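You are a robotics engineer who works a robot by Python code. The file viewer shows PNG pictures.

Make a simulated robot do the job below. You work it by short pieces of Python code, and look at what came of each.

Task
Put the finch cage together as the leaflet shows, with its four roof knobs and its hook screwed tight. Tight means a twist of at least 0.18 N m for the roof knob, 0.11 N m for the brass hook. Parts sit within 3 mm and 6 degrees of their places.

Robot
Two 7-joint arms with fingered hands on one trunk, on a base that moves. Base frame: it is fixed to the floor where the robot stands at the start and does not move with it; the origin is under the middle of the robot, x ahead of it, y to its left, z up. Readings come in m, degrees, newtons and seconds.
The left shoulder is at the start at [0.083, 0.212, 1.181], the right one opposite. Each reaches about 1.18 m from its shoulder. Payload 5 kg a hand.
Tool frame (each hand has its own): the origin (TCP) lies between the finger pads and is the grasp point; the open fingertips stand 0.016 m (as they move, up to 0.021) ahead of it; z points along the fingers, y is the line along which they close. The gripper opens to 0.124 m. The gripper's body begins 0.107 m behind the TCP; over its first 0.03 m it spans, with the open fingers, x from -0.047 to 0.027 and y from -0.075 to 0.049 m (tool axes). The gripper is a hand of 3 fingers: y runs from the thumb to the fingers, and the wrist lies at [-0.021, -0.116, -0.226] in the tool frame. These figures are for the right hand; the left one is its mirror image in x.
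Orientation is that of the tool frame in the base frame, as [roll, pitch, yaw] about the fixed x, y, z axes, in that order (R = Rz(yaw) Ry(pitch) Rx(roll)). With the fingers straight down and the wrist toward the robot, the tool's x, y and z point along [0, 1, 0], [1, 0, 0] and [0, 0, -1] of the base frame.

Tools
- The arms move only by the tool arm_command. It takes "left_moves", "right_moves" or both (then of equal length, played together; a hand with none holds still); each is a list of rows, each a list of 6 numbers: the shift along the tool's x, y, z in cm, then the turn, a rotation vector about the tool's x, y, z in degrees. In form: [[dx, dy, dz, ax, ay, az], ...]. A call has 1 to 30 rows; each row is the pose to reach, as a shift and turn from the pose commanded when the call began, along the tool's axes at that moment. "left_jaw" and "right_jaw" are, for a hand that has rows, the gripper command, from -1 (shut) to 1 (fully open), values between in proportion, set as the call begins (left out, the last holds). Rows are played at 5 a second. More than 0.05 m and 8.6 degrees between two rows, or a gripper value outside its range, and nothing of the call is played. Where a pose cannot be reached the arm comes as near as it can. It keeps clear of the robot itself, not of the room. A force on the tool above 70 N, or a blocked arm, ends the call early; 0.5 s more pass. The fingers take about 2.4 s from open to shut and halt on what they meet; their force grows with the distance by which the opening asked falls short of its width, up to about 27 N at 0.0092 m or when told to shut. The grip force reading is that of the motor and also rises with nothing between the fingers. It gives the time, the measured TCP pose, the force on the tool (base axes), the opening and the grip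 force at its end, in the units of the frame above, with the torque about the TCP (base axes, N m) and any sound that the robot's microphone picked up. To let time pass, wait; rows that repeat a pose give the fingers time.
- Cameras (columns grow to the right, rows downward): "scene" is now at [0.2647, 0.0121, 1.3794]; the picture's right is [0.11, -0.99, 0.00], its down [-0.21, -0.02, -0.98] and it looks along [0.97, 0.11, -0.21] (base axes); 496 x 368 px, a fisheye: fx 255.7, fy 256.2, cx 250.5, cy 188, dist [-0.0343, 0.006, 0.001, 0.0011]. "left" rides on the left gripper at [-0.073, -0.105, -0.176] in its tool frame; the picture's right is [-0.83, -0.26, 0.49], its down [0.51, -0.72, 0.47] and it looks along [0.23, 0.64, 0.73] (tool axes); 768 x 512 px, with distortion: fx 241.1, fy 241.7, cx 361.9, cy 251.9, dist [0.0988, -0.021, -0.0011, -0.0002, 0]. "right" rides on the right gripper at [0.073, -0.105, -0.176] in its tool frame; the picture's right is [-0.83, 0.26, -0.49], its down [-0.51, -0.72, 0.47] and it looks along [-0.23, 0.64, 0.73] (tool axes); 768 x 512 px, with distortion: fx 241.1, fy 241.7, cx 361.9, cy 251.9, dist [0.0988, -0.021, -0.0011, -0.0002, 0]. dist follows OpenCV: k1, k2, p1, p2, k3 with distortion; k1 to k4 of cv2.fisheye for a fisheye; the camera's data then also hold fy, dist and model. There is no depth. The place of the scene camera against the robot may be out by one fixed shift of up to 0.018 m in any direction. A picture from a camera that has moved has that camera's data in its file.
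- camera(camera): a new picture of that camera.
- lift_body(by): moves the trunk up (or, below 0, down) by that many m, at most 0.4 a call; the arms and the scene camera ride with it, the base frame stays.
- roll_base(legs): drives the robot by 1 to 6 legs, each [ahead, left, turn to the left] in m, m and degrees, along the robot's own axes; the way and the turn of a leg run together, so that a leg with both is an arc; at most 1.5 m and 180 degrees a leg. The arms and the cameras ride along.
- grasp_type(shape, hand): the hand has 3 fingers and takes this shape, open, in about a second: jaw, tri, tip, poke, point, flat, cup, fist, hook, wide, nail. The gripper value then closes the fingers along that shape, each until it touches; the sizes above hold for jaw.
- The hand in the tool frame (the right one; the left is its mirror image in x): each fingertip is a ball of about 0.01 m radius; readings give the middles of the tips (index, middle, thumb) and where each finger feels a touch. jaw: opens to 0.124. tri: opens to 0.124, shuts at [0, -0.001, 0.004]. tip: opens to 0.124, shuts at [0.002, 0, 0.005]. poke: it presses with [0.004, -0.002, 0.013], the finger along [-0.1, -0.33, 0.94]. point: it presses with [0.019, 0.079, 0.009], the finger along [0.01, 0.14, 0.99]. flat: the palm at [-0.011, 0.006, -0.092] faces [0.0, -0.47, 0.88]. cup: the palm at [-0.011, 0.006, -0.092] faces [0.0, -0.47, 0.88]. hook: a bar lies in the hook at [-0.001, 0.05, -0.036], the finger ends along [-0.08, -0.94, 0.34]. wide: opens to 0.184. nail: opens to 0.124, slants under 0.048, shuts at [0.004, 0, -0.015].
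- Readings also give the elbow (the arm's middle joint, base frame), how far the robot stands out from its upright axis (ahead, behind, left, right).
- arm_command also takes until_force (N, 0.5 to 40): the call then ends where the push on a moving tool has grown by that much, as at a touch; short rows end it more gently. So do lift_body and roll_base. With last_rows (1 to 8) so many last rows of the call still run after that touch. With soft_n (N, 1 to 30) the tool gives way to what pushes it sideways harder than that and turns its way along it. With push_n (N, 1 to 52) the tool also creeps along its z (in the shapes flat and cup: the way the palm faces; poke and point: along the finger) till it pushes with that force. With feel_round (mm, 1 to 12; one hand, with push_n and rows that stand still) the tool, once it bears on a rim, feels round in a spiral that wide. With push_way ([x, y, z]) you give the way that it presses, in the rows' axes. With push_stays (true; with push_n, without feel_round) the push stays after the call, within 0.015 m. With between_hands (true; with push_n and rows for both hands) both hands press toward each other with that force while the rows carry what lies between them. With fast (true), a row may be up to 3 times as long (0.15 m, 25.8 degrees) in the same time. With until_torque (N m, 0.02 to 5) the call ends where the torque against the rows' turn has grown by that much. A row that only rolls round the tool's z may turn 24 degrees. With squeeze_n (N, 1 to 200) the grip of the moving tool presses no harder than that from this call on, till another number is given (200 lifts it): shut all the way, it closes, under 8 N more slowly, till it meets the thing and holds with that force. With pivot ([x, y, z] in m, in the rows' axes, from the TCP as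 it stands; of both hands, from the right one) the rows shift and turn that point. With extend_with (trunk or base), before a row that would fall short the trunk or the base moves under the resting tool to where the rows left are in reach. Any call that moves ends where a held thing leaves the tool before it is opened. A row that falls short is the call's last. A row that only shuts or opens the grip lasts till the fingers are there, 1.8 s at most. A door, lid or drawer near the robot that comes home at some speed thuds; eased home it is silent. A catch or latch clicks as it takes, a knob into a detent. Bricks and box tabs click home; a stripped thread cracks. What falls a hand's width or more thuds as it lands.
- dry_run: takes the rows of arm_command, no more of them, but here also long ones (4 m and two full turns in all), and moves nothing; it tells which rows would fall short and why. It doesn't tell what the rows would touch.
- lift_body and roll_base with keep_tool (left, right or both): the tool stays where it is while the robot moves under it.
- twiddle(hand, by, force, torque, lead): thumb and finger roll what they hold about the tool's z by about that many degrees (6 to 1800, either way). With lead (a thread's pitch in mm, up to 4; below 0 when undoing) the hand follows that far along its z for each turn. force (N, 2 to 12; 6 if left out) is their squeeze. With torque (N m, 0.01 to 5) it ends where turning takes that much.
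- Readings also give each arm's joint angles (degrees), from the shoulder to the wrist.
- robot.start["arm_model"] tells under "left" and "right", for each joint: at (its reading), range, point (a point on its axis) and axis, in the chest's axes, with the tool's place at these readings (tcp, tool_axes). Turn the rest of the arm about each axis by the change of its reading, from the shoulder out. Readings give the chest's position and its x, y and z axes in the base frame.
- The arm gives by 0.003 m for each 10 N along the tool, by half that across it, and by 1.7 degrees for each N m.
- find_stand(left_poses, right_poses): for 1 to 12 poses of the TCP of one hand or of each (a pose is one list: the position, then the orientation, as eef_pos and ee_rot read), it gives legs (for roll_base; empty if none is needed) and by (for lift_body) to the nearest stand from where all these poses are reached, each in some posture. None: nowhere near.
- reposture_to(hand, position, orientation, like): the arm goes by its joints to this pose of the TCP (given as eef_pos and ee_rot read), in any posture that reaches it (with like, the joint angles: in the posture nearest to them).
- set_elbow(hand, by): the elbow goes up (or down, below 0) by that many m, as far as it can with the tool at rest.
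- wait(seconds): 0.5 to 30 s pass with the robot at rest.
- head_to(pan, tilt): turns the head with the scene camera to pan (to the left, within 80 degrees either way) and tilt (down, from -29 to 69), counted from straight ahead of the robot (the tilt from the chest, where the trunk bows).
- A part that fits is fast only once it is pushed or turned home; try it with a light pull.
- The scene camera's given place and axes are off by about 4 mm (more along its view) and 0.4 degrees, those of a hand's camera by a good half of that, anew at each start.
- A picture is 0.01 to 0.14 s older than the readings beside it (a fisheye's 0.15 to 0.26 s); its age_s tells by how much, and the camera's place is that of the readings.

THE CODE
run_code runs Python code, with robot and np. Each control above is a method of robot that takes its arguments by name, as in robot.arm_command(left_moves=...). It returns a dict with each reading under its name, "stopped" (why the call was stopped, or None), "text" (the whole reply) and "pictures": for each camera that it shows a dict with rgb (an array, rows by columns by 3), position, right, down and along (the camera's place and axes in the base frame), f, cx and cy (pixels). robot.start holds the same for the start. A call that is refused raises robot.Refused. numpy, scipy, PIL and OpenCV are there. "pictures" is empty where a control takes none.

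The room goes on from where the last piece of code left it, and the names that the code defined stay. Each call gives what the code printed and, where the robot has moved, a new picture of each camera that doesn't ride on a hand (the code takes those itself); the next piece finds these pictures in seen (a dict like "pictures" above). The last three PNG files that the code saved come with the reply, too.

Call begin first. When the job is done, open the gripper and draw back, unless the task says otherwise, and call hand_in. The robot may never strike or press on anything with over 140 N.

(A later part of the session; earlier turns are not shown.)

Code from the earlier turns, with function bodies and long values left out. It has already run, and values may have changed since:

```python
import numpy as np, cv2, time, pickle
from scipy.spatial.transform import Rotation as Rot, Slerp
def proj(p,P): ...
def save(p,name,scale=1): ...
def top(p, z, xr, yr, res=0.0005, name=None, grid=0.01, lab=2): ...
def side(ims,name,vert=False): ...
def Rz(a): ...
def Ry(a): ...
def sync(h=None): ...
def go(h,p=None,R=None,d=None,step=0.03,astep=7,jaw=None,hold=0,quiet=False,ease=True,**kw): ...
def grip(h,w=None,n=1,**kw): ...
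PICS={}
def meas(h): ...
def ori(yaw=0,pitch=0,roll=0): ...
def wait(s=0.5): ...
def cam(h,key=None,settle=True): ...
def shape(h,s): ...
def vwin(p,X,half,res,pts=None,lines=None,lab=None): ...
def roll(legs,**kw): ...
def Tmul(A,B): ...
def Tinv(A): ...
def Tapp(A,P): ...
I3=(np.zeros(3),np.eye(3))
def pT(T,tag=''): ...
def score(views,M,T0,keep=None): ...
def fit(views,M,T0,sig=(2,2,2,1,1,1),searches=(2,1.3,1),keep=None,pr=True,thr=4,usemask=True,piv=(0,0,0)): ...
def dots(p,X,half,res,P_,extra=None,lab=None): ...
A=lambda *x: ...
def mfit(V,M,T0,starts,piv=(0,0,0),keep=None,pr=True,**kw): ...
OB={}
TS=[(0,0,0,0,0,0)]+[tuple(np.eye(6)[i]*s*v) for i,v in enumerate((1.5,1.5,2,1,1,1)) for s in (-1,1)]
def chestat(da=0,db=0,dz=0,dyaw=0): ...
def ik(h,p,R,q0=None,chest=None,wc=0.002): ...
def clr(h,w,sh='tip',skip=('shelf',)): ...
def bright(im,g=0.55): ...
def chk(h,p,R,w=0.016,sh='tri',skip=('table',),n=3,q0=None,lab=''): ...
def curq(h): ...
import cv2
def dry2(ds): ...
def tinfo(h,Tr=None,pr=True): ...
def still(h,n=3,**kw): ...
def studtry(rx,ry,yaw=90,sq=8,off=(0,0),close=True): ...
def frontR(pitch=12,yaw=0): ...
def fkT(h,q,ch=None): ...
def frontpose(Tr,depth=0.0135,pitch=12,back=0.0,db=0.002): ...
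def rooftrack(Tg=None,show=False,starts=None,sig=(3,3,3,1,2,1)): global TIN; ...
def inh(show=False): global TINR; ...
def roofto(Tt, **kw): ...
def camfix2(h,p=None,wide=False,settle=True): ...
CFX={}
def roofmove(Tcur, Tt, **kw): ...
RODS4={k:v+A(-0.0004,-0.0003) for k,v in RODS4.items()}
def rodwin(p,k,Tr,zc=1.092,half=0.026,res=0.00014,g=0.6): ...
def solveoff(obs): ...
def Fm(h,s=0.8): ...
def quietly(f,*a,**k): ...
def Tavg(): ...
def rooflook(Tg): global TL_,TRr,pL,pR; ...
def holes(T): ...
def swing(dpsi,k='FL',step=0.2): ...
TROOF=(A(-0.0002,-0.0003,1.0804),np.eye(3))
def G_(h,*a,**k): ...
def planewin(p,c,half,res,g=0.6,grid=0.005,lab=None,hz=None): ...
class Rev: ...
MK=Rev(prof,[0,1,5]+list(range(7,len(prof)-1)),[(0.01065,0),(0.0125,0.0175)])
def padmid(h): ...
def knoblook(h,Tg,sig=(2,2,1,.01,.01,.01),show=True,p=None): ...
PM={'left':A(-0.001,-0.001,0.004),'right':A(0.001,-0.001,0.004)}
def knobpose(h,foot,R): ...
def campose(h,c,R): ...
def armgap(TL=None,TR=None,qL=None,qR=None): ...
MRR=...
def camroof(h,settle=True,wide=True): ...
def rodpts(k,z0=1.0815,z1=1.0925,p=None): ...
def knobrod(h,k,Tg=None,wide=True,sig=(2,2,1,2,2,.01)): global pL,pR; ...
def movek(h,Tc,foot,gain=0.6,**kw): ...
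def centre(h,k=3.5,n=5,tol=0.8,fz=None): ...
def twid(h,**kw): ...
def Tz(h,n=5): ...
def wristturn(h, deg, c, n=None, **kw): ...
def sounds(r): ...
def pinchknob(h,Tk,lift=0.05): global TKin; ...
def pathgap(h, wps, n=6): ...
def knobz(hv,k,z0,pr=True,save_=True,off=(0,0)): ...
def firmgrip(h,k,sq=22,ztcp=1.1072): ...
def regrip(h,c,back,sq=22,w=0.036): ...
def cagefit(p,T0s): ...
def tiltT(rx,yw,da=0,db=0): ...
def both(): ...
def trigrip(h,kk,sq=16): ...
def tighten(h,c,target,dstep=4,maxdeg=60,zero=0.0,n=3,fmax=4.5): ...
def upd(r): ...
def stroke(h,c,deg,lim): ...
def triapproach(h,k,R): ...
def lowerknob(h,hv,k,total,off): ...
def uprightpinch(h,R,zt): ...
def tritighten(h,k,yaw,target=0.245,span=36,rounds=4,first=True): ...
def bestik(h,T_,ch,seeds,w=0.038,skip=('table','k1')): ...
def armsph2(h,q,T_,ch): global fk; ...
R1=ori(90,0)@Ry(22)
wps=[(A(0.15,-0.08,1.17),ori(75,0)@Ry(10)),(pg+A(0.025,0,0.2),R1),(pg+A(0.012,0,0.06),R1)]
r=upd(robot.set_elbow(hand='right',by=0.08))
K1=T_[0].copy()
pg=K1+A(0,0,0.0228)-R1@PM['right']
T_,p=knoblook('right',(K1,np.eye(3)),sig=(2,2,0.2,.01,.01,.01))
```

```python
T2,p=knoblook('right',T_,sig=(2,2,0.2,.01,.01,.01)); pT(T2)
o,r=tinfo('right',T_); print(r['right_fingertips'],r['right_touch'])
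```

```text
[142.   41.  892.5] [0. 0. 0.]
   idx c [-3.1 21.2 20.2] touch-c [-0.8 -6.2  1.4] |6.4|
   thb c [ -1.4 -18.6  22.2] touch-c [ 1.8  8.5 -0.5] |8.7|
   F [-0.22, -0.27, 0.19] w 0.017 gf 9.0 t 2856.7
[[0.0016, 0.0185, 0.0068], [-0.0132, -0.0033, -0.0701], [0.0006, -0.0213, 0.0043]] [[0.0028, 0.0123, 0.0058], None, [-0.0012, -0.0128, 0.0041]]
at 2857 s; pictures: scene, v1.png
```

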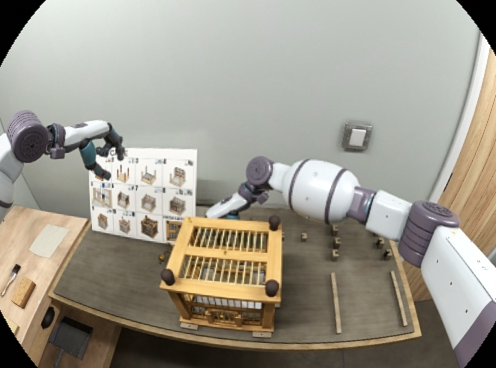

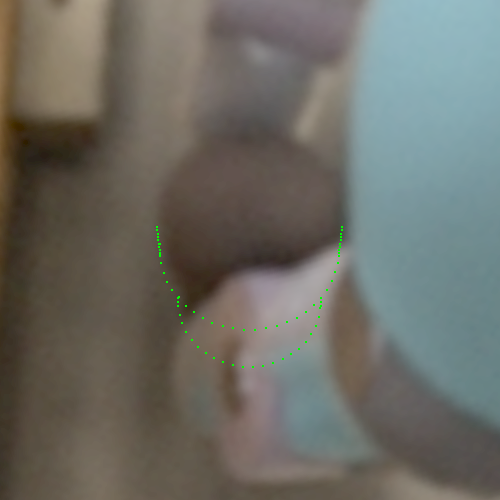

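```python
TKin=Tmul(Tinv(meas('right')),(T_[0]+A(-0.0008,0.001,0),np.eye(3)))
G_('right',d=A(0.002,0,0.012),step=0.002,ease=False,quiet=True); wait(2); o,r=tinfo('right',pr=False); print(r['right_fingertips'],r['right_touch'],r['right_gripper_width'])
assert o[0][1] is not None and o[2][1] is not None and np.linalg.norm(o[0][1]-o[2][1])>0.023
G_('right',pg+A(0.004,-0.003,0.04),R1,step=0.005,quiet=True)
G_('right',pg+A(0.012,-0.005,0.13),R1,step=0.01,quiet=True,until_force=4); print(clr('right',0.022,skip=('k1',)))
G_('right',pg+A(0.005,-0.005,0.235),R1,step=0.01,until_force=4); print(curq('right'),clr('right',0.022,skip=('k1',)))
OB.pop('k1',None)
for ch_ in ((0,0,0,0),(-0.08,0.06,0,0),(-0.12,0.1,0,0)):
    ch=chestat(*ch_); T1=(knobpose('right',A(*RODS4['BL'],1.1),R1),R1)
    print(ch_,'R',np.round(ik('right',*T1,curq('right'),ch)[0]),np.round(ik('right',A(0.085,0.1,1.11),ori(60,0),curq('right'),ch)[0]))
    for c,R in (((-0.13,0.13,1.21),ori(10,40)),((-0.11,0.16,1.21),ori(0,40))):
        s=ik('left',campose('left',c,R),R,A(35,38,-26,130,-9,-80,50),ch); print('   L',np.round(campose('left',c,R),3),np.round(s[0]),'%.4f %.0f'%s[1:])
```

```text
[[0.002, 0.0193, 0.0048], [-0.0134, -0.0026, -0.0707], [0.0008, -0.023, 0.0035]] [[0.0018, 0.0117, 0.005], None, [0.0003, -0.014, 0.0029]] 0.0195
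[(0.04, 38, 'roof'), (0.04, 39, 'roof'), (0.041, 40, 'roof')]
R t=2872 p=[0.1488 0.0361 1.1534] o=[21.9  0.  90.2] F=[ 0.3 -0.6  0.5] T=[0.   0.01 0.01] w=0.0196 g=9.5 elb=[ 0.   -0.44  1.31] |right_touch: [[0.002, 0.0127, 0.0049], None, [-0.0005, -0.0142, 0.003]]
[ 96.3  19.1 -79.8  79.2 118.4 -74.1 -26.6] [(0.067, 0, 'wall'), (0.07, 42, 'roof'), (0.071, 32, 'roof')]
(0, 0, 0, 0) R [ 89.  15. -74.  87. 107. -73. -16.] [ 94.  20. -83. 109.  65. -64.  31.]
   L [0.048 0.236 1.143] [ 11.  88. -20. 144.  -9. -60.  96.] 0.3277 0
   L [0.084 0.233 1.143] [  1.  59.   6. 143.   9. -53.  53.] 0.0003 1
(-0.08, 0.06, 0, 0) R [ 90.  16. -73.  75. 111. -78. -27.] [ 92.  25. -79. 102.  71. -63.  17.]
   L [0.048 0.236 1.143] [ 21.  36. -10. 141.  -5. -74.  41.] 0.0002 3
   L [0.084 0.233 1.143] [ 28.  55. -19. 135.   5. -61.  55.] 0.0001 9
(-0.12, 0.1, 0, 0) R [ 91.  17. -73.  69. 113. -82. -33.] [ 91.  27. -77.  98.  75. -62.   9.]
   L [0.048 0.236 1.143] [ 26.  24. -11. 136.  -9. -74.  31.] 0.0002 8
   L [0.084 0.233 1.143] [ 36.  47. -25. 131.   3. -64.  51.] 0.0001 13
at 2876 s; pictures: scene
```

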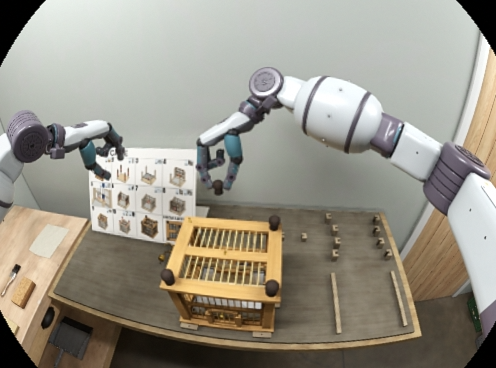

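```python
G_('right',d=A(0.02,-0.02,0.015),step=0.006,quiet=True)
roll([[-0.15,0.11,0]])
RK=ori(55,0)@Ry(22)
G_('right',knobpose('right',A(*RODS4['BL'],1.125),RK),RK,step=0.008,astep=3,quiet=True)
G_('right',knobpose('right',A(*RODS4['BL'],1.104),RK),RK,step=0.005,hold=1); print(curq('right'),clr('right',0.022,skip=()))
VA=(campose('left',(-0.14,0.12,1.21),ori(15,40)),ori(15,40)); VB=(campose('left',(-0.02,0.28,1.21),ori(-32,40)),ori(-32,40)); print(VA[0],VB[0])
pathgap('left',[(VB[0]+A(-0.05,0.05,0.02),VB[1]),VB]); pathgap('left',[VB,VA])
```

```text
base [0.1543, -0.105, 7.5]
L t=2881 p=[-0.0211  0.4103  1.2106] o=[ -0.1 -17.8 -14.7] F=[ 0.6  0.1 -0.4] T=[-0.01  0.01 -0.01] w=0.0406 g=0.1 elb=[-0.56  0.68  1.25]
R t=2881 p=[0.0208 0.1251 1.1692] o=[21.8 -0.2 90.3] F=[-0.5  0.6  0.6] T=[ 0.03  0.01 -0.02] w=0.0196 g=9.1 elb=[-0.15 -0.33  1.31]
R t=2886 p=[0.088  0.0995 1.13  ] o=[22.   0.  55.1] F=[-0.5 -0.9 -0.4] T=[ 0.01 -0.01  0.03] w=0.0196 g=8.4 elb=[-0.17 -0.4   1.32] |right_touch: [[0.0018, 0.012, 0.0058], None, [-0.0003, -0.0139, 0.0037]]
[ 97.   27.8 -84.   83.5 105.6 -55.3   1.7] [(0.026, 32, 'rodBL'), (0.026, 42, 'rodBL'), (0.03, 41, 'rodBL')]
[0.0281 0.2406 1.1427] [0.1828 0.2393 1.1427]
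gap 0.091 room (0.061, 42, 'leaf7') q [ 57.  54. -41. 101.  65. -26.   2.]
gap 0.072 room (0.061, 42, 'leaf7') q [ 30.  28. -19. 134. -15. -80.  41.]
at 2887 s; pictures: scene
```

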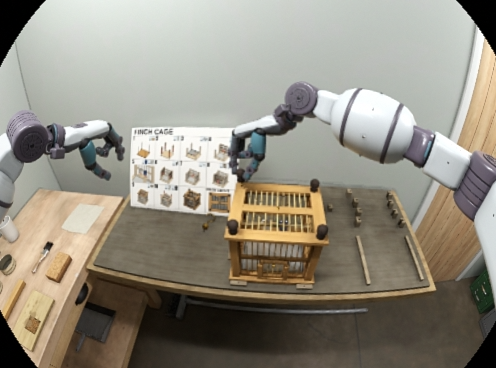

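```python
def viewL(V,key):
    G_('left',*V,step=0.02,astep=6,hold=1,quiet=True); CFX.pop('rleft',None); PICS[key]=camroof('left'); return PICS[key]
def knobfit(PV,k,Tg,sig=(2,2,1.5,3,3,.01)):
    T_=mfit([(p,I3) for p in PV],MK,Tg,TS,sig=sig,piv=(0,0,0.02),pr=False)
    print('sc',[round(float(p['sc']),1) for p in PV],'foot-rod',np.round((T_[0]-A(*RODS4[k],1.0925))*1000,2),'tilt',np.round(Rot.from_matrix(T_[1]).as_rotvec(degrees=True)[:2],1))
    side([bright(dots(p,A(*RODS4[k],1.105),0.04,0.00014,np.vstack([MK.pts(T_,p),rodpts(k,p=p),MRR.pts(TROOF,p)]))) for p in PV],'v1.png')
    return T_
G_('left',VA[0]+A(-0.02,0.08,0.04),ori(0,32),step=0.02,astep=6,quiet=True)
pA=viewL(VA,'kA'); pB=viewL(VB,'kB')
T_=knobfit([pA,pB],'BL',Tmul(meas('right'),TKin))
```

```text
sc [9.5, 7.5] foot-rod [-0.69  2.82 10.55] tilt [-0.6 -2.9]
at 2895 s; pictures: scene, v1.png
```

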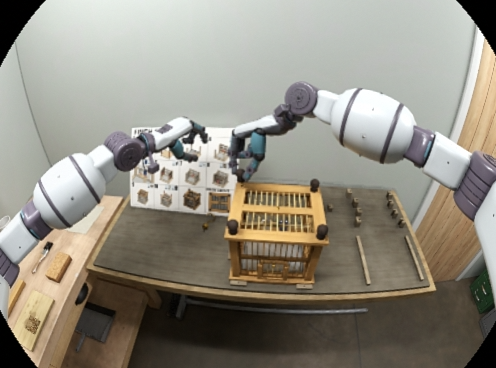

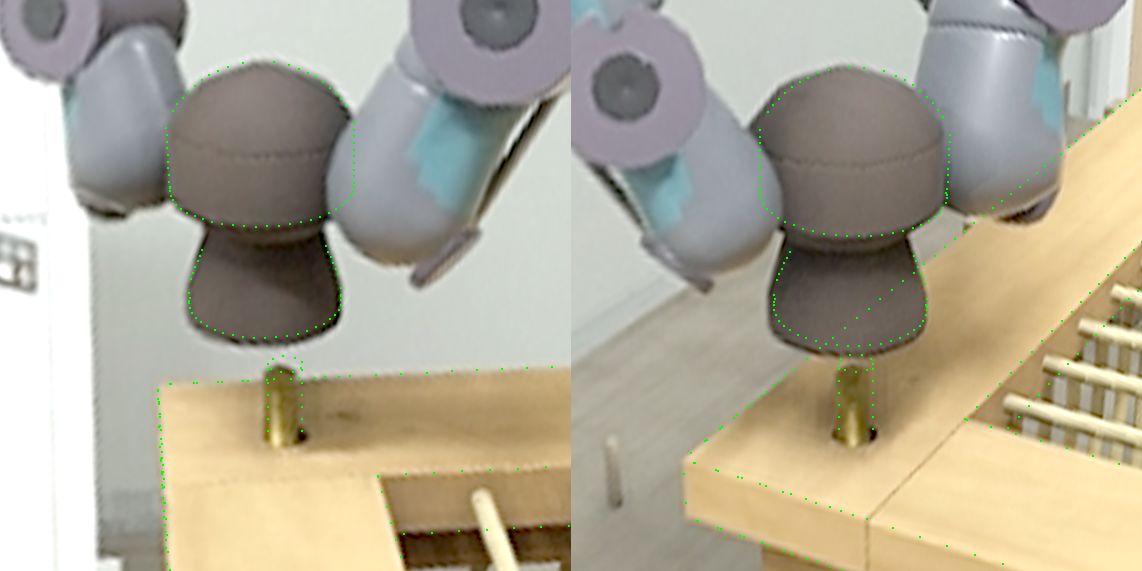

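```python
go('right',d=A(0.0007,-0.0024,-0.007),step=0.0015,hold=2,filt=0)
PICS['kB']=pB=camroof('left'); pA=viewL(VA,'kA')
T_=knobfit([pA,pB],'BL',(A(*RODS4['BL'],1.0955),np.eye(3)),sig=(2,2,1.5,1,1,.01))
```

```text
R t=2897 p=[0.0872 0.0983 1.1217] o=[22.   0.  55.1] F=[ 0.1 -0.2  0.5] T=[-0.03  0.05  0.  ] w=0.0196 g=9.3 elb=[-0.17 -0.4   1.31] |right_mean force: [0.26, -0.14, -0.85] |right_touch: [[0.0014, 0.0126, 0.0047], None, [-0.0002, -0.0125, 0.0044]]
sc [9.2, 7.3] foot-rod [0.81 0.43 3.03] tilt [-2.8 -1.1]
at 2900 s; pictures: scene, v1.png
```

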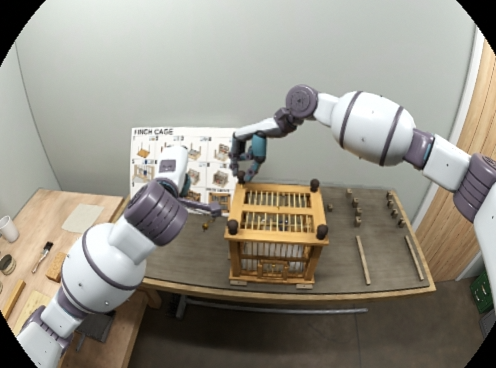

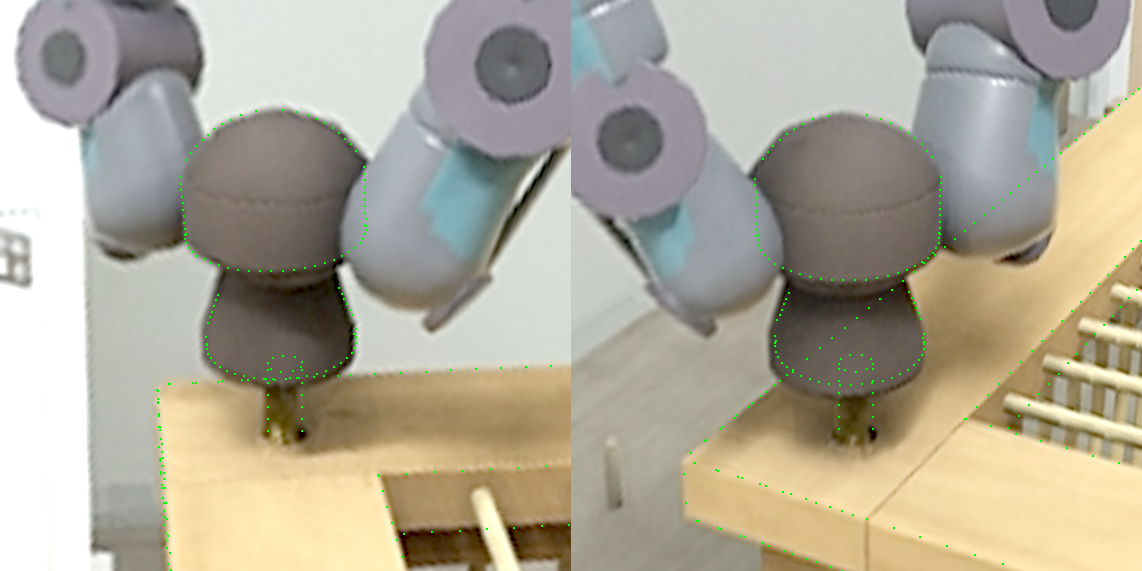

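```python
go('right',d=A(-0.0004,0,-0.001),step=0.001,filt=0,quiet=True)
z=lowerknob('right','left','BL',0.0095,(0.0,0.0003))
```

```text
R t=2905 p=[0.0867 0.0983 1.1121] o=[22.  -0.1 55. ] F=[-1.   0.  -0.7] T=[-0.02 -0.01 -0.01] w=0.0179 g=8.6 elb=[-0.17 -0.4   1.3 ] STOP:stopped in row 14 (right hand): the force on the tool changed by as much as was asked; the commanded pose now lies on the row's line, as far along as the tool got |right_touch: [[0.0018, 0.0121, 0.0057], None, [0.0007, -0.0122, 0.0024]] |stopped in row 14 (right hand): the force on the tool changed by as much as was asked; the commanded pose now lies on the row's line, as far along as the tool got
  F [-0.72 -0.02 -0.33] Tq [-0.02  0.01  0.  ] [  86.7   98.3 1112.2]
down 8.1 [-0.7 -0.6 -0.8]
  F [0.6  0.2  1.92] Tq [0.01 0.02 0.  ] [  86.7   98.2 1111.8]
down 8.5 [0.5 0.4 2.4]
knob foot over roof 4.78 mm [-0.   0.3] sc 4.7
at 2909 s; pictures: scene, v1.png
```

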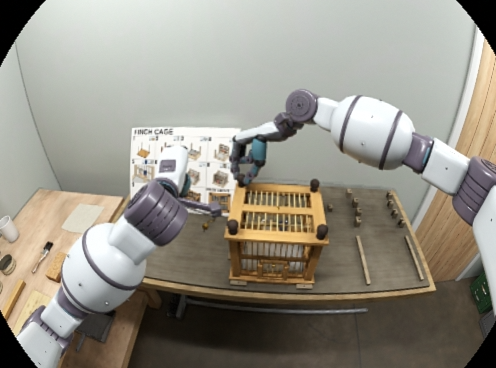

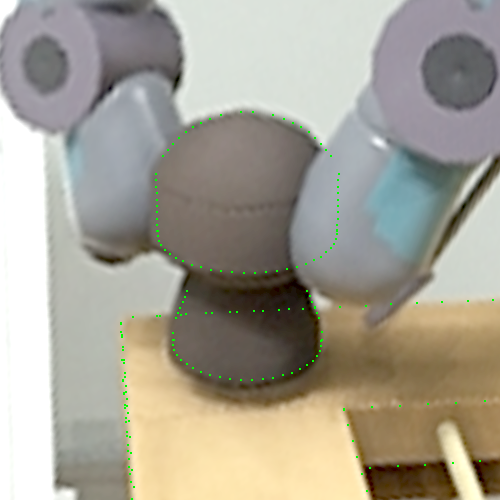

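```python
q=ik('right',A(0.085,0.1,1.112),ori(55,0),curq('right')); print(armgap(TR=(A(0.085,0.1,1.112),ori(55,0)),qR=q[0]))
uprightpinch('right',ori(55,0),1.1125)
r=twid('right',by=1080,force=6,torque=0.08,lead=1.0)
z=knobz('left','BL',1.0815,off=(0.0,0.0003))
```

```text
0.09232944200622463
  F [-0.78  0.62  0.21] Tq [-0.02 -0.01  0.  ] [  85.4   99.5 1111.7]
  F [-0.03  0.32  3.26] Tq [-0.03  0.02 -0.03] [  85.3   99.7 1111.1]
   idx c [  94.7  116.7 1105.8] touch-c [-3.6 -6.2 -0.3] |7.2|
   thb c [  72.3   81.6 1107.1] touch-c [4.  7.2 0.9] |8.3|
   F [-0.28, 0.26, 3.2] w 0.0218 gf 5.9 t 2922.1
TW the twist at the wrist rose to the torque asked for | fingers rolled: 1071.0 / strokes: 26 / stopped: the twist at the wrist rose to the torque asked for
R t=2984 p=[0.0846 0.098  1.1069] o=[-0.2 -0.2 55. ] F=[-0.6  0.3  0.1] T=[ 0.01 -0.   -0.01] w=0.0432 g=0.1 elb=[-0.17 -0.4   1.35] STOP:the twist at the wrist rose to the torque asked for |fingers rolled: 1071.0 |strokes: 26
knob foot over roof 0.47 mm [0.  0.3] sc 8.0
at 2985 s; pictures: scene, v1.png
```

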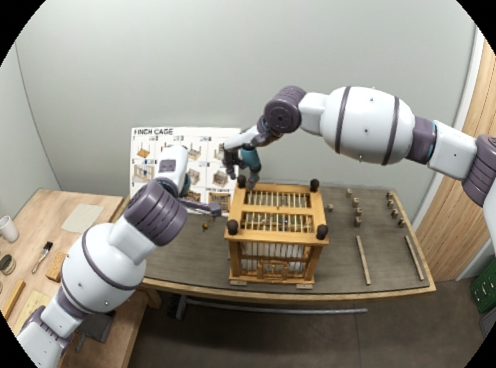

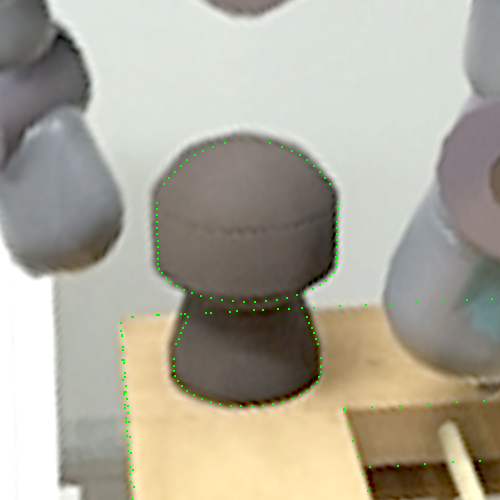

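```python
G_('left',d=A(0.01,0.07,0.01),step=0.02,quiet=True)
G_('right',d=A(0,0,0.045),step=0.01,quiet=True)
shape('right','tri'); grip('right',0.036,quiet=True)
for yw in (70,32):
    q=ik('right',A(0.085,0.1,1.11),ori(yw,0),curq('right')); print(np.round(q[0]),armgap(TR=(A(0.085,0.1,1.11),ori(yw,0)),qR=q[0]))
t=tritighten('right','BL',68,rounds=3)
```

```text
R t=2989 p=[0.0856 0.0992 1.1515] o=[-0.2 -0.1 54.9] F=[-0.3  0.   0.7] T=[ 0.01 -0.    0.01] w=0.1161 g=0.1 elb=[-0.17 -0.4   1.37]
[ 91.  26. -75.  90.  84. -63.  -9.] 0.14841867528904357
[ 96.  26. -83.  99.  59. -67.  45.] 0.10607136486584127
knob seen [  85.4   99.6 1080.4] [-0. -0. -0.]
free [ 0.1   0.07 -0.14] [-0.015  0.01   0.002]
grip [-0.3 -0.5 -0.3] [[12.6, 16.8], [-13.1, 14.6], [0.5, -19.5]]
Tz 0.05 [0.06, 0.08, 0.1, 0.13] mean 0.084 F [-2.6 -0.1  0.2] yaw 59.3 [[12.7, 16.1], [-12.9, 15.2], [-2.1, -18.4]] 
Tz 0.16 [0.13, 0.16, 0.17, 0.18] mean 0.160 F [-0.2  0.2 -0.2] yaw 50.4 [[11.9, 15.7], [-13.3, 13.2], [-0.5, -19.4]] 
Tz 0.16 [0.15, 0.18, 0.18, 0.19] mean 0.172 F [ 0.1 -0.2  0.2] yaw 41.6 [[11.9, 15.7], [-13.3, 13.2], [-0.5, -19.4]] 
Tz 0.21 [0.21, 0.18, 0.21, 0.21] mean 0.204 F [ 0.1 -0.6  0. ] yaw 32.7 [[12.7, 15.9], [-13.2, 13.2], [-0.4, -19.6]] 
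grip [-0.4 -0.7 -0.2] [[11.7, 16.1], [-13.0, 14.7], [1.7, -20.2]]
Tz 0.09 [0.05, 0.05, 0.07, 0.09] mean 0.070 F [ 2.5 -0.2  0.2] yaw 59.4 [[13.2, 14.8], [-13.0, 16.0], [-1.2, -19.0]] 
Tz 0.19 [0.2, 0.24, 0.15, 0.22] mean 0.200 F [-0.1 -1.1 -0.6] yaw 50.3 [[12.5, 15.1], [-13.0, 16.0], [0.3, -18.6]] 
Tz 0.24 [0.23, 0.2, 0.25, 0.22] mean 0.228 F [-1.5 -0.9  0. ] yaw 44.5 [[12.5, 15.1], [-13.0, 16.0], [1.2, -19.0]] 
Tz 0.22 [0.26, 0.25, 0.27, 0.27] mean 0.254 F [-2.7 -0.9 -0.1] yaw 38.6 [[12.5, 15.1], [-13.5, 15.2], [1.8, -19.0]] 
TIGHT BL 0.254
at 3048 s; pictures: scene
```

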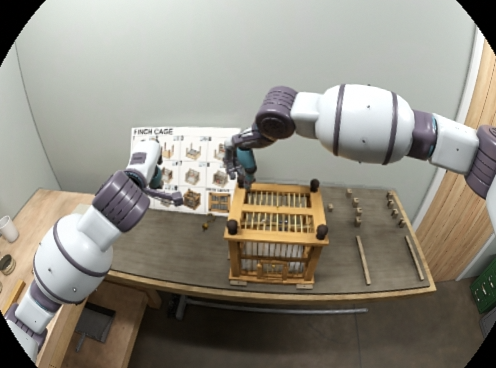

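```python
G_('right',d=A(0,0,0.075),step=0.012,quiet=True)
OB['kBL']=((0.072,0.086,1.08),(0.099,0.113,1.117))
G_('right',A(0.02,-0.25,1.2),ori(35,10),step=0.025,astep=5,quiet=True); print(curq('right'))
HC=A(0.11,0.225,0.9)
VS=[(campose('left',(-0.03,0.235,1.10),ori(5,15)),ori(5,15)),(campose('left',(-0.06,0.25,1.03),ori(10,35)),ori(10,35)),(campose('left',(0.0,0.36,1.06),ori(-35,22)),ori(-35,22)),(campose('left',(0.06,0.37,1.12),ori(-60,5)),ori(-60,5))]
for V in VS: print(np.round(V[0],3)); chk('left',*V,0.04,'tip',skip=(),q0=curq('left'))
```

```text
[107.4  71.1 -89.  117.2  82.3 -48.2  15.4]
[0.11  0.321 0.957]
 left [ 40.  48. -32. 108.  20. -63.  45.] err 0.0000 marg 36 arm [(0.086, 6, 'leaf3'), (0.089, 7, 'leaf3')] fing [(0.013, 16, 'leaf1'), (0.014, 17, 'leaf1')]
[0.111 0.354 0.946]
 left [ 26.  45. -24. 110. -10. -49.  59.] err 0.0000 marg 34 arm [(0.096, 11, 'table'), (0.101, 14, 'table')] fing [(0.018, 17, 'leaf1'), (0.019, 16, 'leaf1')]
[0.176 0.326 0.936]
 left [ 50.  50. -40.  84.  83. -35. -28.] err 0.0001 marg 60 arm [(0.016, 7, 'leaf3'), (0.018, 7, 'leaf4')] fing [(-0.014, 14, 'leaf2'), (-0.014, 14, 'leaf3')]
[0.183 0.303 0.954]
 left [ 67.  43. -49.  69.  92. -65. -50.] err 0.0000 marg 50 arm [(-0.002, 7, 'leaf4'), (-0.001, 7, 'leaf5')] fing [(-0.014, 13, 'leaf3'), (-0.014, 14, 'leaf2')]
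at 3057 s; pictures: scene
```

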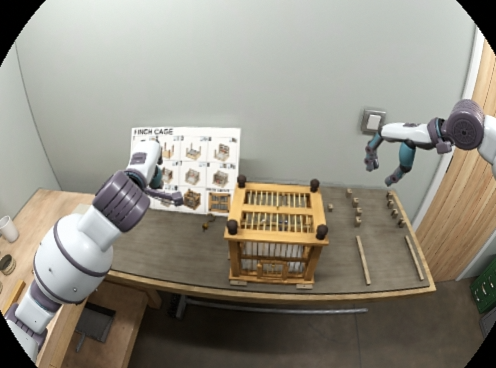

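```python
grip('left',0.012,quiet=True)
VS=[(A(0.10,0.31,0.96),ori(5,10)),(A(0.105,0.33,0.945),ori(10,40)),(A(0.105,0.30,0.95),ori(-40,15))]
for V in VS: chk('left',*V,0.012,'tip',skip=(),q0=curq('left'))
g=pathgap('left',[(A(0.06,0.32,1.05),ori(5,15))]+VS)
G_('left',A(0.06,0.32,1.05),ori(5,15),step=0.02,astep=5,quiet=True)
HP=[]
for V in VS:
    G_('left',*V,step=0.015,astep=5,hold=1,quiet=True); p=cam('left'); HP.append(p); print(np.round(p['position'],3))
side([bright(vwin(p,HC,0.055,0.00022)[0],0.7) for p in HP],'v1.png')
side([bright(top(p,0.9,(0.06,0.17),(0.18,0.28),res=0.0002),0.7) for p in HP],'v2.png')
```

```text
left [ 44.  49. -36. 108.  25. -68.  46.] err 0.0002 marg 36 arm [(0.088, 6, 'leaf3'), (0.09, 7, 'leaf3')] fing [(0.03, 16, 'leaf1'), (0.032, 15, 'leaf1')]
 left [ 23.  42. -24. 111. -20. -47.  64.] err 0.0000 marg 33 arm [(0.087, 11, 'table'), (0.09, 11, 'hook')] fing [(0.03, 8, 'table'), (0.03, 9, 'table')]
 left [ 46.  53. -37.  96.  77. -45. -21.] err 0.0000 marg 48 arm [(0.07, 7, 'leaf3'), (0.076, 7, 'leaf2')] fing [(0.031, 16, 'leaf0'), (0.031, 16, 'leaf1')]
gap 0.425 room (0.019, 39, 'leaf1') q [ 46.  53. -36.  96.  76. -46. -21.]
[-0.025  0.227  1.113]
[-0.07   0.226  1.011]
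[-0.052  0.338  1.09 ]
at 3072 s; pictures: scene, v1.png, v2.png
```

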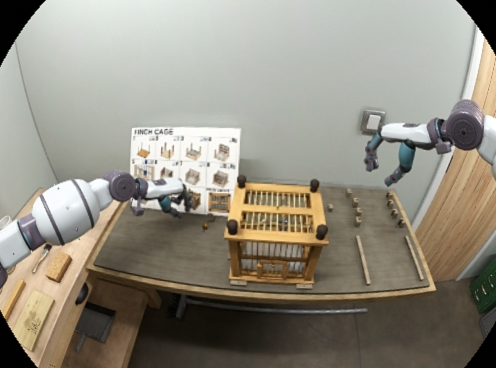

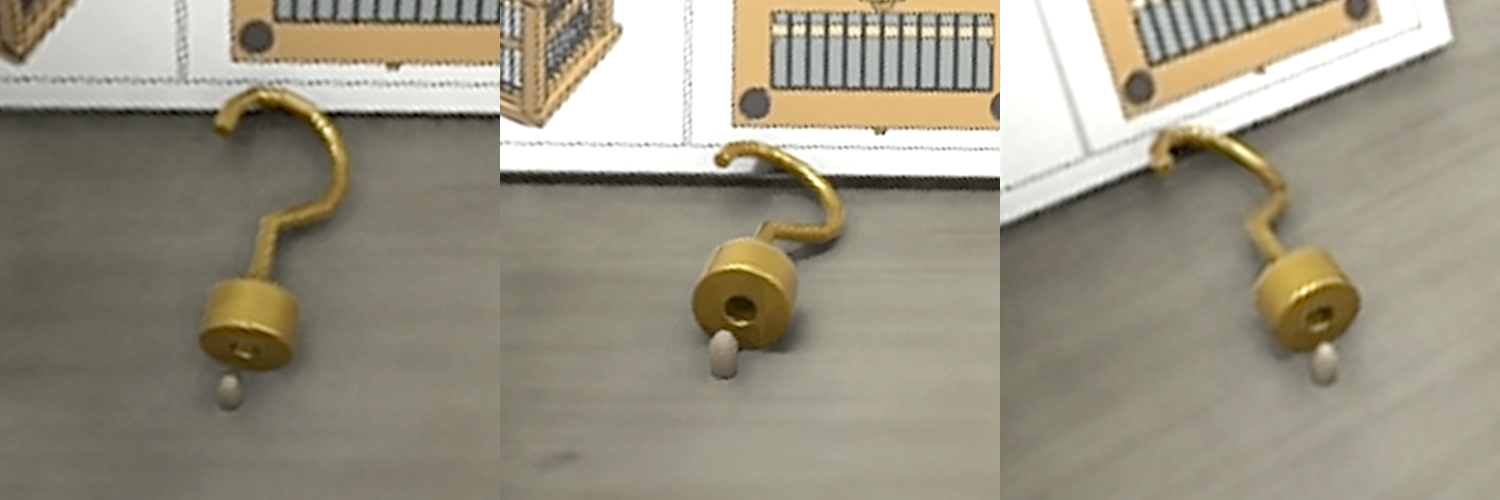

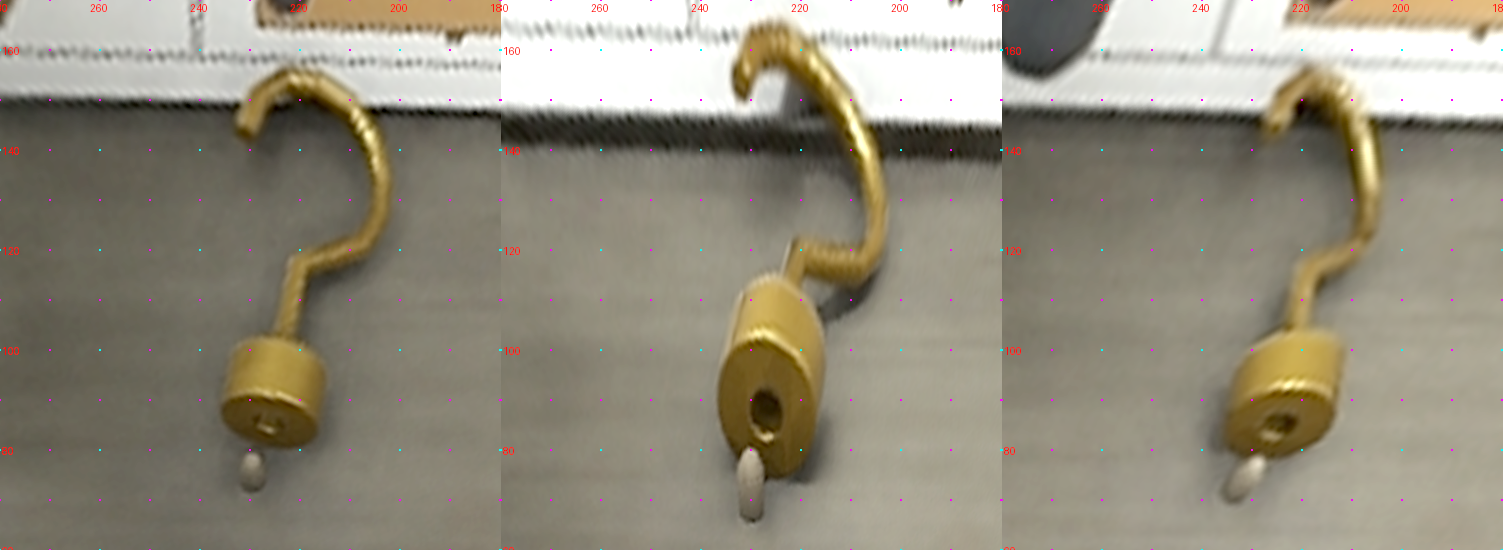

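```python
def hookM(r=0.0097,L=0.012):
    return Rev([(r,0),(r,L),(0.0023,L+1e-4),(0.0023,L+0.017)],[0,2],[(r,0),(r,L)],ds=0.001)
def axT(base,yaw,el=0,spin=0):
    return (np.array(base,float),Rz(yaw)@Ry(90-el)@Rz(spin))
V=[(p,I3) for p in HP]
best=[]
for r_ in (0.009,0.0095,0.010):
    for L_ in (0.011,0.012,0.013,0.014):
        M=hookM(r_,L_); T_=mfit(V,M,axT((0.0845,0.2258,0.9015),-9),TS[:7],sig=(2,2,2,3,3,.01),piv=(0,0,0.006),pr=False); best.append((score(V,M,T_),r_,L_,T_))
best.sort(key=lambda x:-x[0])
for b in best[:5]: print(round(b[0],2),b[1],b[2],np.round(b[3][0]*1000,1),np.round(b[3][1][:,2],3))
MH=hookM(*best[0][1:3]); TH=best[0][3]
side([bright(dots(p,Tapp(TH,(0,0,0.012)),0.025,0.0001,MH.pts(TH,p)),0.7) for p in HP],'v1.png')
```

```text
18.11 0.0095 0.012 [ 83.4 226.7 902.6] [ 0.981 -0.191 -0.027]
17.98 0.01 0.011 [ 84.1 226.7 902. ] [ 0.983 -0.181  0.032]
17.93 0.0095 0.011 [ 83.9 226.5 902.4] [ 0.983 -0.185 -0.016]
17.72 0.0095 0.013 [ 82.1 226.9 903.3] [ 0.98  -0.191 -0.057]
17.6 0.01 0.012 [ 83.6 226.8 902.1] [ 0.983 -0.181  0.035]
at 3072 s; pictures: v1.png
```

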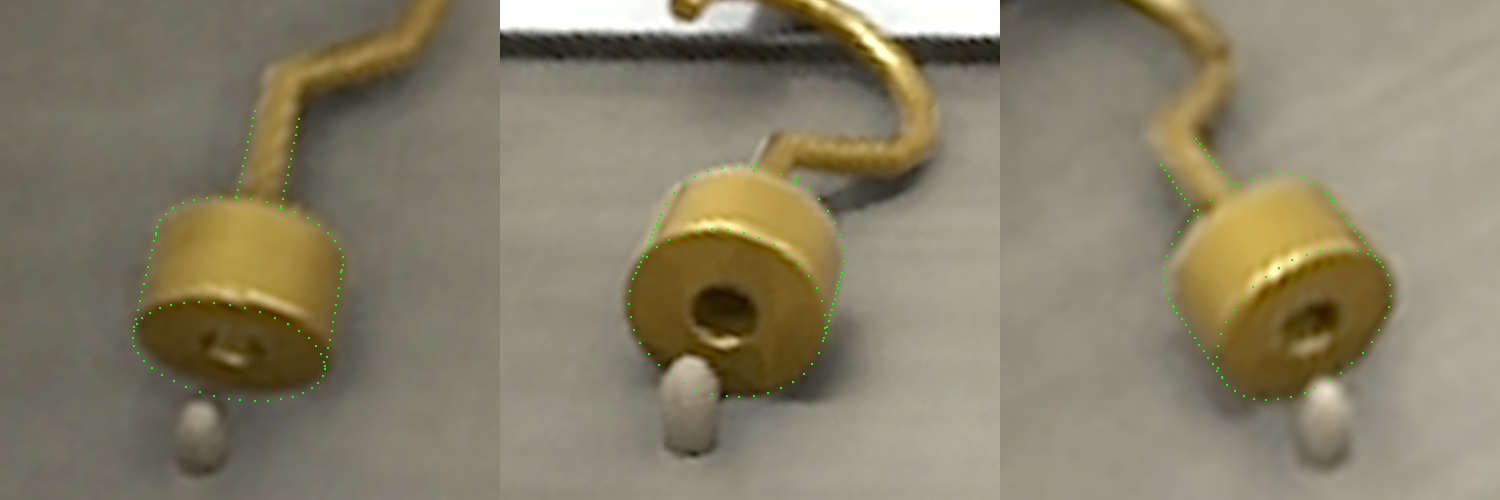

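```python
def tri3(pts):
    A_=np.zeros((3,3)); b_=np.zeros(3)
    for p,xy in zip(HP,pts):
        o=p['position']; d=A(xy[0]/1000,xy[1]/1000,0.9)-o; d/=np.linalg.norm(d); M_=np.eye(3)-np.outer(d,d); A_+=M_; b_+=M_@o
    return np.linalg.solve(A_,b_)
KP={'stem':tri3([(117,220.5),(120.5,220.5),(116,219)]),'bend':tri3([(121.5,207),(116,208),(121.5,207.5)]),'tip':tri3([(144.5,230.5),(152,232),(144.5,225)])}
for k,v in KP.items(): print(k,np.round(v*1000,1),np.round(Tapp(Tinv(TH),v)*1000,1))
# fit a ring in the hook's plane to the brass pixels' centre line
def ringpts(x):
    spin,zc,rr,a0,a1=x; t=np.radians(np.linspace(a0,a1,30))
    P=np.stack([rr*np.sin(t),0*t,zc-rr*np.cos(t)],1); return P@Rz(spin).T
def brass(p):
    im=p['rgb'].astype(np.float32); return cv2.GaussianBlur((im[...,0]-im[...,2])/(im.sum(2)+30),(0,0),0.7)
BM=[brass(p) for p in HP]
def cost(x):
    s=0
    for p,b in zip(HP,BM):
        uv=proj(p,Tapp(TH,ringpts((*x,55,230)))).astype(np.float32); s+=cv2.remap(b,uv[None,:,0],uv[None,:,1],cv2.INTER_LINEAR).mean()
    return -s
from scipy.optimize import minimize
b_=Tapp(Tinv(TH),KP['bend']); sp0=np.degrees(np.arctan2(b_[1],b_[0]))
rs=[minimize(lambda y:cost((y[0],y[1]/1000,y[2]/1000)),(sp0+ds,zc,15),method='Nelder-Mead') for ds in (-10,0,10) for zc in (48,50,52)]
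x=min(rs,key=lambda r:r.fun).x; print(x)
RING=(x[0],x[1]/1000,x[2]/1000,45,245)
side([bright(dots(p,Tapp(TH,(0,0,0.04)),0.04,0.00016,Tapp(TH,ringpts(RING))),0.7) for p in HP],'v1.png')
def hookpick(base,yaw,lean,along=0.007,up=0.001):
    R=ori(yaw-90,0)@Ry(-lean) 
    if R[:,2]@Rz(yaw)@A(1,0,0)>0: R=ori(yaw-90,0)@Ry(lean)
    c=np.array(base)+Rz(yaw)@A(along,0,0)+A(0,0,up); return (c-R@PM['left'],R)
q=curq('left')
for lab,T1 in (('pick',hookpick(TH[0],-11,0)),('pick8',hookpick(TH[0],-11,8)),('put',hookpick((-0.05,0.3,0.902),5,0)),('repick',hookpick((-0.05,0.3,0.902),5,40))):
    print(lab,np.round(T1[1][:,2],2)); q=chk('left',*T1,0.03,'tip',skip=('table','hook'),q0=q)
Rf=Rz(-5)@T1[1]; Rf=Ry(-90)@Rf
for yw in (0,-20,-40):
    R=Rz(yw)@Rf; print(np.round(R[:,2],2)); q=chk('left',A(0,0,1.092)-R@PM['left'],R,0.02,'tip',skip=('table','hook','stud'),q0=q)
```

```text
stem [114.1 220.7 903.3] [-1.6 -0.1 31.3]
bend [123.4 206.6 896.8] [  4.7 -12.1  43.3]
tip [136.5 230.6 908.4] [-7.2 14.  51.2]
[-59.8744  51.5237  14.7418]
pick [ 0.  0. -1.]
 left [ 74.  41. -69.  72. 106. -76. -80.] err 0.0000 marg 39 arm [(0.054, 3, 'leaf3'), (0.054, 5, 'leaf2')] fing [(0.035, 26, 'leaf0'), (0.036, 24, 'leaf0')]
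pick8 [-0.14  0.03 -0.99]
 left [ 78.  37. -74.  64. 111. -82. -79.] err 0.0001 marg 33 arm [(0.033, 0, 'leaf5'), (0.034, 0, 'leaf6')] fing [(0.03, 24, 'leaf0'), (0.03, 25, 'leaf0')]
put [ 0.  0. -1.]
 left [ 55.  60. -53.  99. 100. -66. -62.] err 0.0000 marg 45 arm [(0.145, 6, 'postFL'), (0.146, 6, 'roof')] fing [(0.131, 13, 'postFL'), (0.134, 12, 'postFL')]
repick [-0.64 -0.06 -0.77]
 left [ 75.  47. -78.  66. 125. -92. -58.] err 0.0001 marg 23 arm [(0.047, 0, 'leaf3'), (0.052, 0, 'leaf2')] fing [(0.102, 20, 'leaf0'), (0.111, 21, 'leaf0')]
[ 0.77  0.   -0.64]
 left [ 68.  44. -64. 127.  37. -54. -26.] err 0.0001 marg 17 arm [(0.047, 11, 'kFL'), (0.05, 6, 'kFR')] fing [(-0.0, 19, 'roof'), (0.001, 9, 'roof')]
[ 0.72 -0.26 -0.64]
 left [ 65.  46. -58. 122.  69. -46. -62.] err 0.0000 marg 22 arm [(0.031, 11, 'kFL'), (0.049, 4, 'kFL')] fing [(-0.0, 19, 'roof'), (0.001, 9, 'roof')]
[ 0.59 -0.49 -0.64]
 left [ 61.  42. -49. 112.  95. -58. -97.] err 0.0001 marg 32 arm [(0.035, 11, 'kFL'), (0.037, 4, 'kFL')] fing [(-0.0, 19, 'roof'), (0.001, 9, 'roof')]
at 3072 s; pictures: scene, v1.png
```

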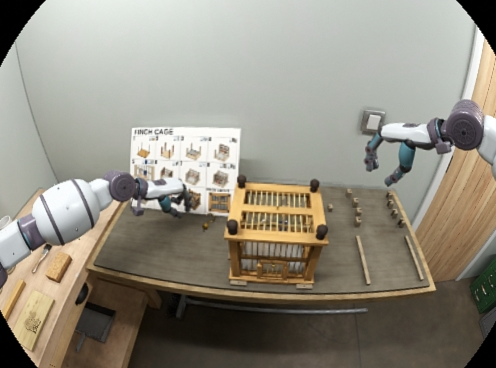

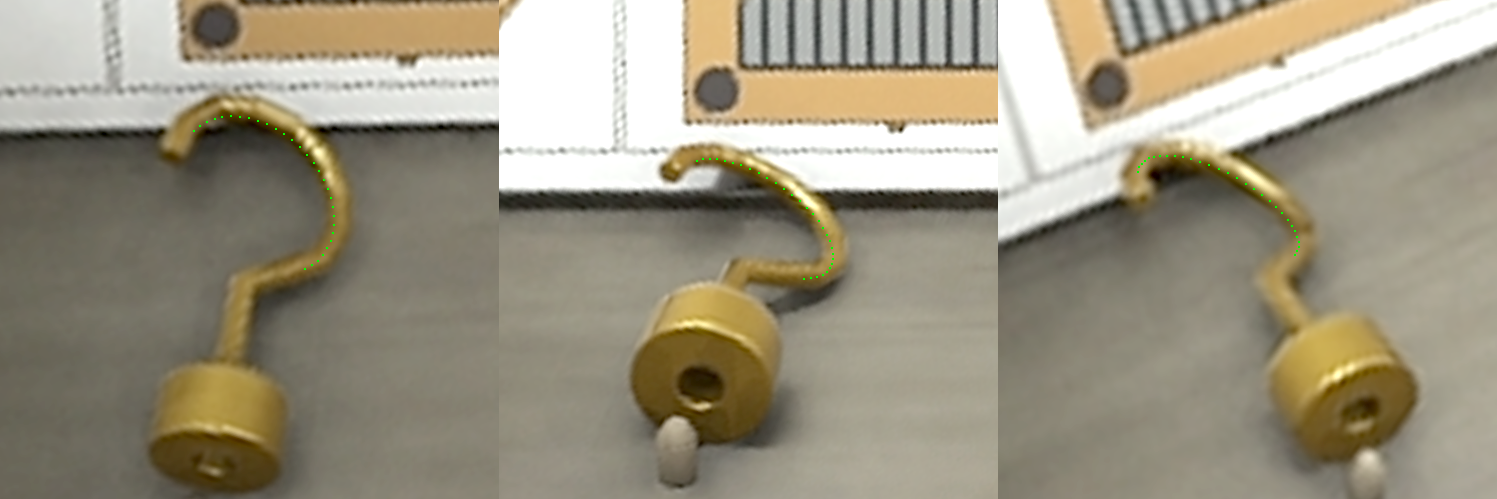

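```python
P1=hookpick(TH[0],-11,0,along=0.0068,up=0.0035)
wps=[(A(0.08,0.27,1.0),ori(-65,5)),(P1[0]+A(0,0,0.05),P1[1])]
g=pathgap('left',wps)
for T1 in wps: G_('left',*T1,step=0.015,astep=5,quiet=True)
grip('left',0.032,quiet=True); print(curq('left'))
G_('left',P1[0]+A(0,0,0.02),P1[1],step=0.006,hold=1)
def hooklook(Tg,p=None,sig=(2,2,0.2,2,2,.01),h='left',half=0.045):
    p=p if p is not None else cam(h)
    # fit with the height fixed: prior is given in the hook's frame (x down, z along)
    T_=mfit([(p,I3)],MH,Tg,TS[:7],sig=sig,piv=(0,0,0.006),pr=False)
    print('hook base',np.round(T_[0]*1000,1),'axis',np.round(T_[1][:,2],3))
    side([bright(dots(p,Tapp(T_,(0,0,0.025)),half,half/300,np.vstack([MH.pts(T_,p),Tapp(T_,ringpts(RING))])),0.7)],'v1.png')
    return T_,p
RING=(RING[0],0.0515,0.016,55,270)
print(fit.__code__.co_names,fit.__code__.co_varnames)
T_,p=hooklook(TH,sig=(1,1,1,2,2,.01))
```

```text
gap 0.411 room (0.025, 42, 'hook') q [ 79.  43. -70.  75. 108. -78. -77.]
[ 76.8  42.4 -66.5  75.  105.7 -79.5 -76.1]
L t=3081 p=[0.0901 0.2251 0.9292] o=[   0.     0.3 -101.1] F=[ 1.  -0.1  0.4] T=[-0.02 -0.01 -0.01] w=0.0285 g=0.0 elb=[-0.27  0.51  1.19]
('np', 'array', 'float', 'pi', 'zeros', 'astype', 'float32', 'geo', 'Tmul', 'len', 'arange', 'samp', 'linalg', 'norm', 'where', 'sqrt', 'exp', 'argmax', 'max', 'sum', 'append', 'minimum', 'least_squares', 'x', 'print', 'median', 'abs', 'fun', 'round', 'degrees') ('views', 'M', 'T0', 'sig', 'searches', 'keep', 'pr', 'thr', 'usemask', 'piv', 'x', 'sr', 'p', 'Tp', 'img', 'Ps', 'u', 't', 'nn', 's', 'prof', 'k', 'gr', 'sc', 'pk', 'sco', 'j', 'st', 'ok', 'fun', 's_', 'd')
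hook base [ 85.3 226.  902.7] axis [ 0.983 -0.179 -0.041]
at 3081 s; pictures: scene, v1.png
```

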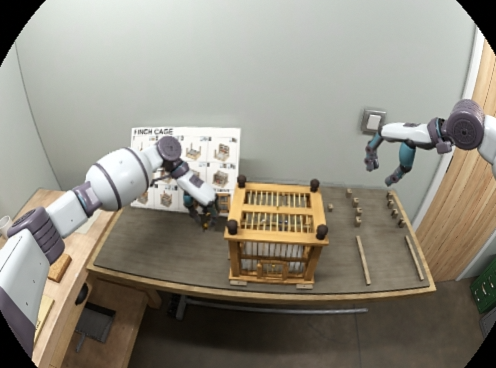

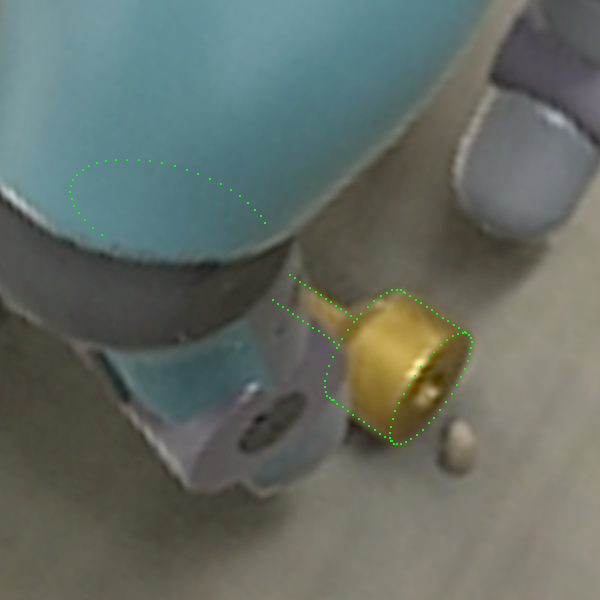

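```python
TH1=(0.5*(TH[0]+T_[0])+A(0.0004,0,0),TH[1])
P1=hookpick(TH1[0],-11,0,along=0.0066,up=0.0)
G_('left',P1[0]+A(0,0,0.008),P1[1],step=0.003,hold=1,quiet=True)
r=go('left',P1[0]+A(0,0,-0.002),P1[1],step=0.0007,ease=False,filt=0,until_force=2); sync('left')
o,r=tinfo('left',TH1); print(meas('left')[0])
```

```text
L t=3086 p=[0.0931 0.2238 0.9079] o=[   0.3   -0.2 -101.1] F=[ 0.1  0.1 -0.5] T=[-0.03 -0.02 -0.01] w=0.0338 g=0.1 elb=[-0.27  0.5   1.18] STOP:stopped in row 12 (left hand): the force on the tool changed by as much as was asked; the commanded pose now lies on the row's line, as far along as the tool got |stopped in row 12 (left hand): the force on the tool changed by as much as was asked; the commanded pose now lies on the row's line, as far along as the tool got
   idx c [ -0.2 -26.6   6.2] touch-c [11.3 -2.5 -2.6] |11.9|
   thb c [-1.3 25.3  8.9]
   F [0.05, 0.12, 0.03] w 0.03 gf 0.0 t 3086.3
[0.0931 0.2237 0.9082]
at 3086 s; pictures: scene
```

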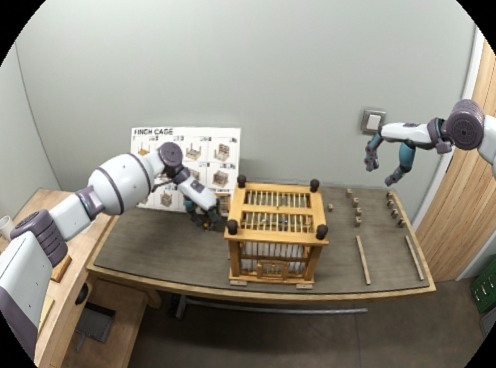

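```python
G_('left',d=A(-0.0008,0,0.0007),step=0.001,filt=0,hold=1,quiet=True)
grip('left',None,n=3,squeeze_n=4,quiet=True); tinfo('left',TH1)
grip('left',None,n=2,squeeze_n=10,quiet=True); tinfo('left',TH1)
THin=Tmul(Tinv(meas('left')),TH1)
G_('left',d=A(-0.001,0,0.016),step=0.002,ease=False,hold=1)
T_,p=hooklook(Tmul(meas('left'),THin),sig=(1,1,1,3,3,.01)); tinfo('left',T_);
```

```text
idx c [ -1.1 -16.6   4. ] touch-c [1.  7.  1.6] |7.2|
   thb c [-2.9 18.   7.2] touch-c [ 1.7 -7.8  0.5] |8.0|
   F [-0.55, -0.1, 1.12] w 0.0099 gf 4.1 t 3089.2
   idx c [ -1.2 -16.2   4.3] touch-c [ 1.3  6.4 -0.1] |6.5|
   thb c [-3.7 17.3  6.9] touch-c [ 2.5 -6.5  0.2] |7.0|
   F [0.18, 0.22, 1.52] w 0.0088 gf 10.1 t 3090.4
L t=3093 p=[0.091  0.2223 0.9258] o=[   0.3   -0.2 -101.1] F=[-1.1 -0.9 -0.1] T=[ 0.01 -0.   -0.01] w=0.0088 g=10.0 elb=[-0.27  0.51  1.18] |left_touch: [[-0.0026, 0.0078, 0.007], None, [-0.0018, -0.0121, 0.0059]]
hook base [ 83.  225.8 918.5] axis [ 0.98  -0.195  0.028]
   idx c [ -0.8 -16.5   5.8] touch-c [ 1.2  5.8 -0.5] |5.9|
   thb c [-2.7 17.   6.5] touch-c [ 1.7 -7.7 -0. ] |7.9|
   F [0.1, -0.04, -0.33] w 0.0089 gf 10.5 t 3093.6
at 3094 s; pictures: scene, v1.png
```

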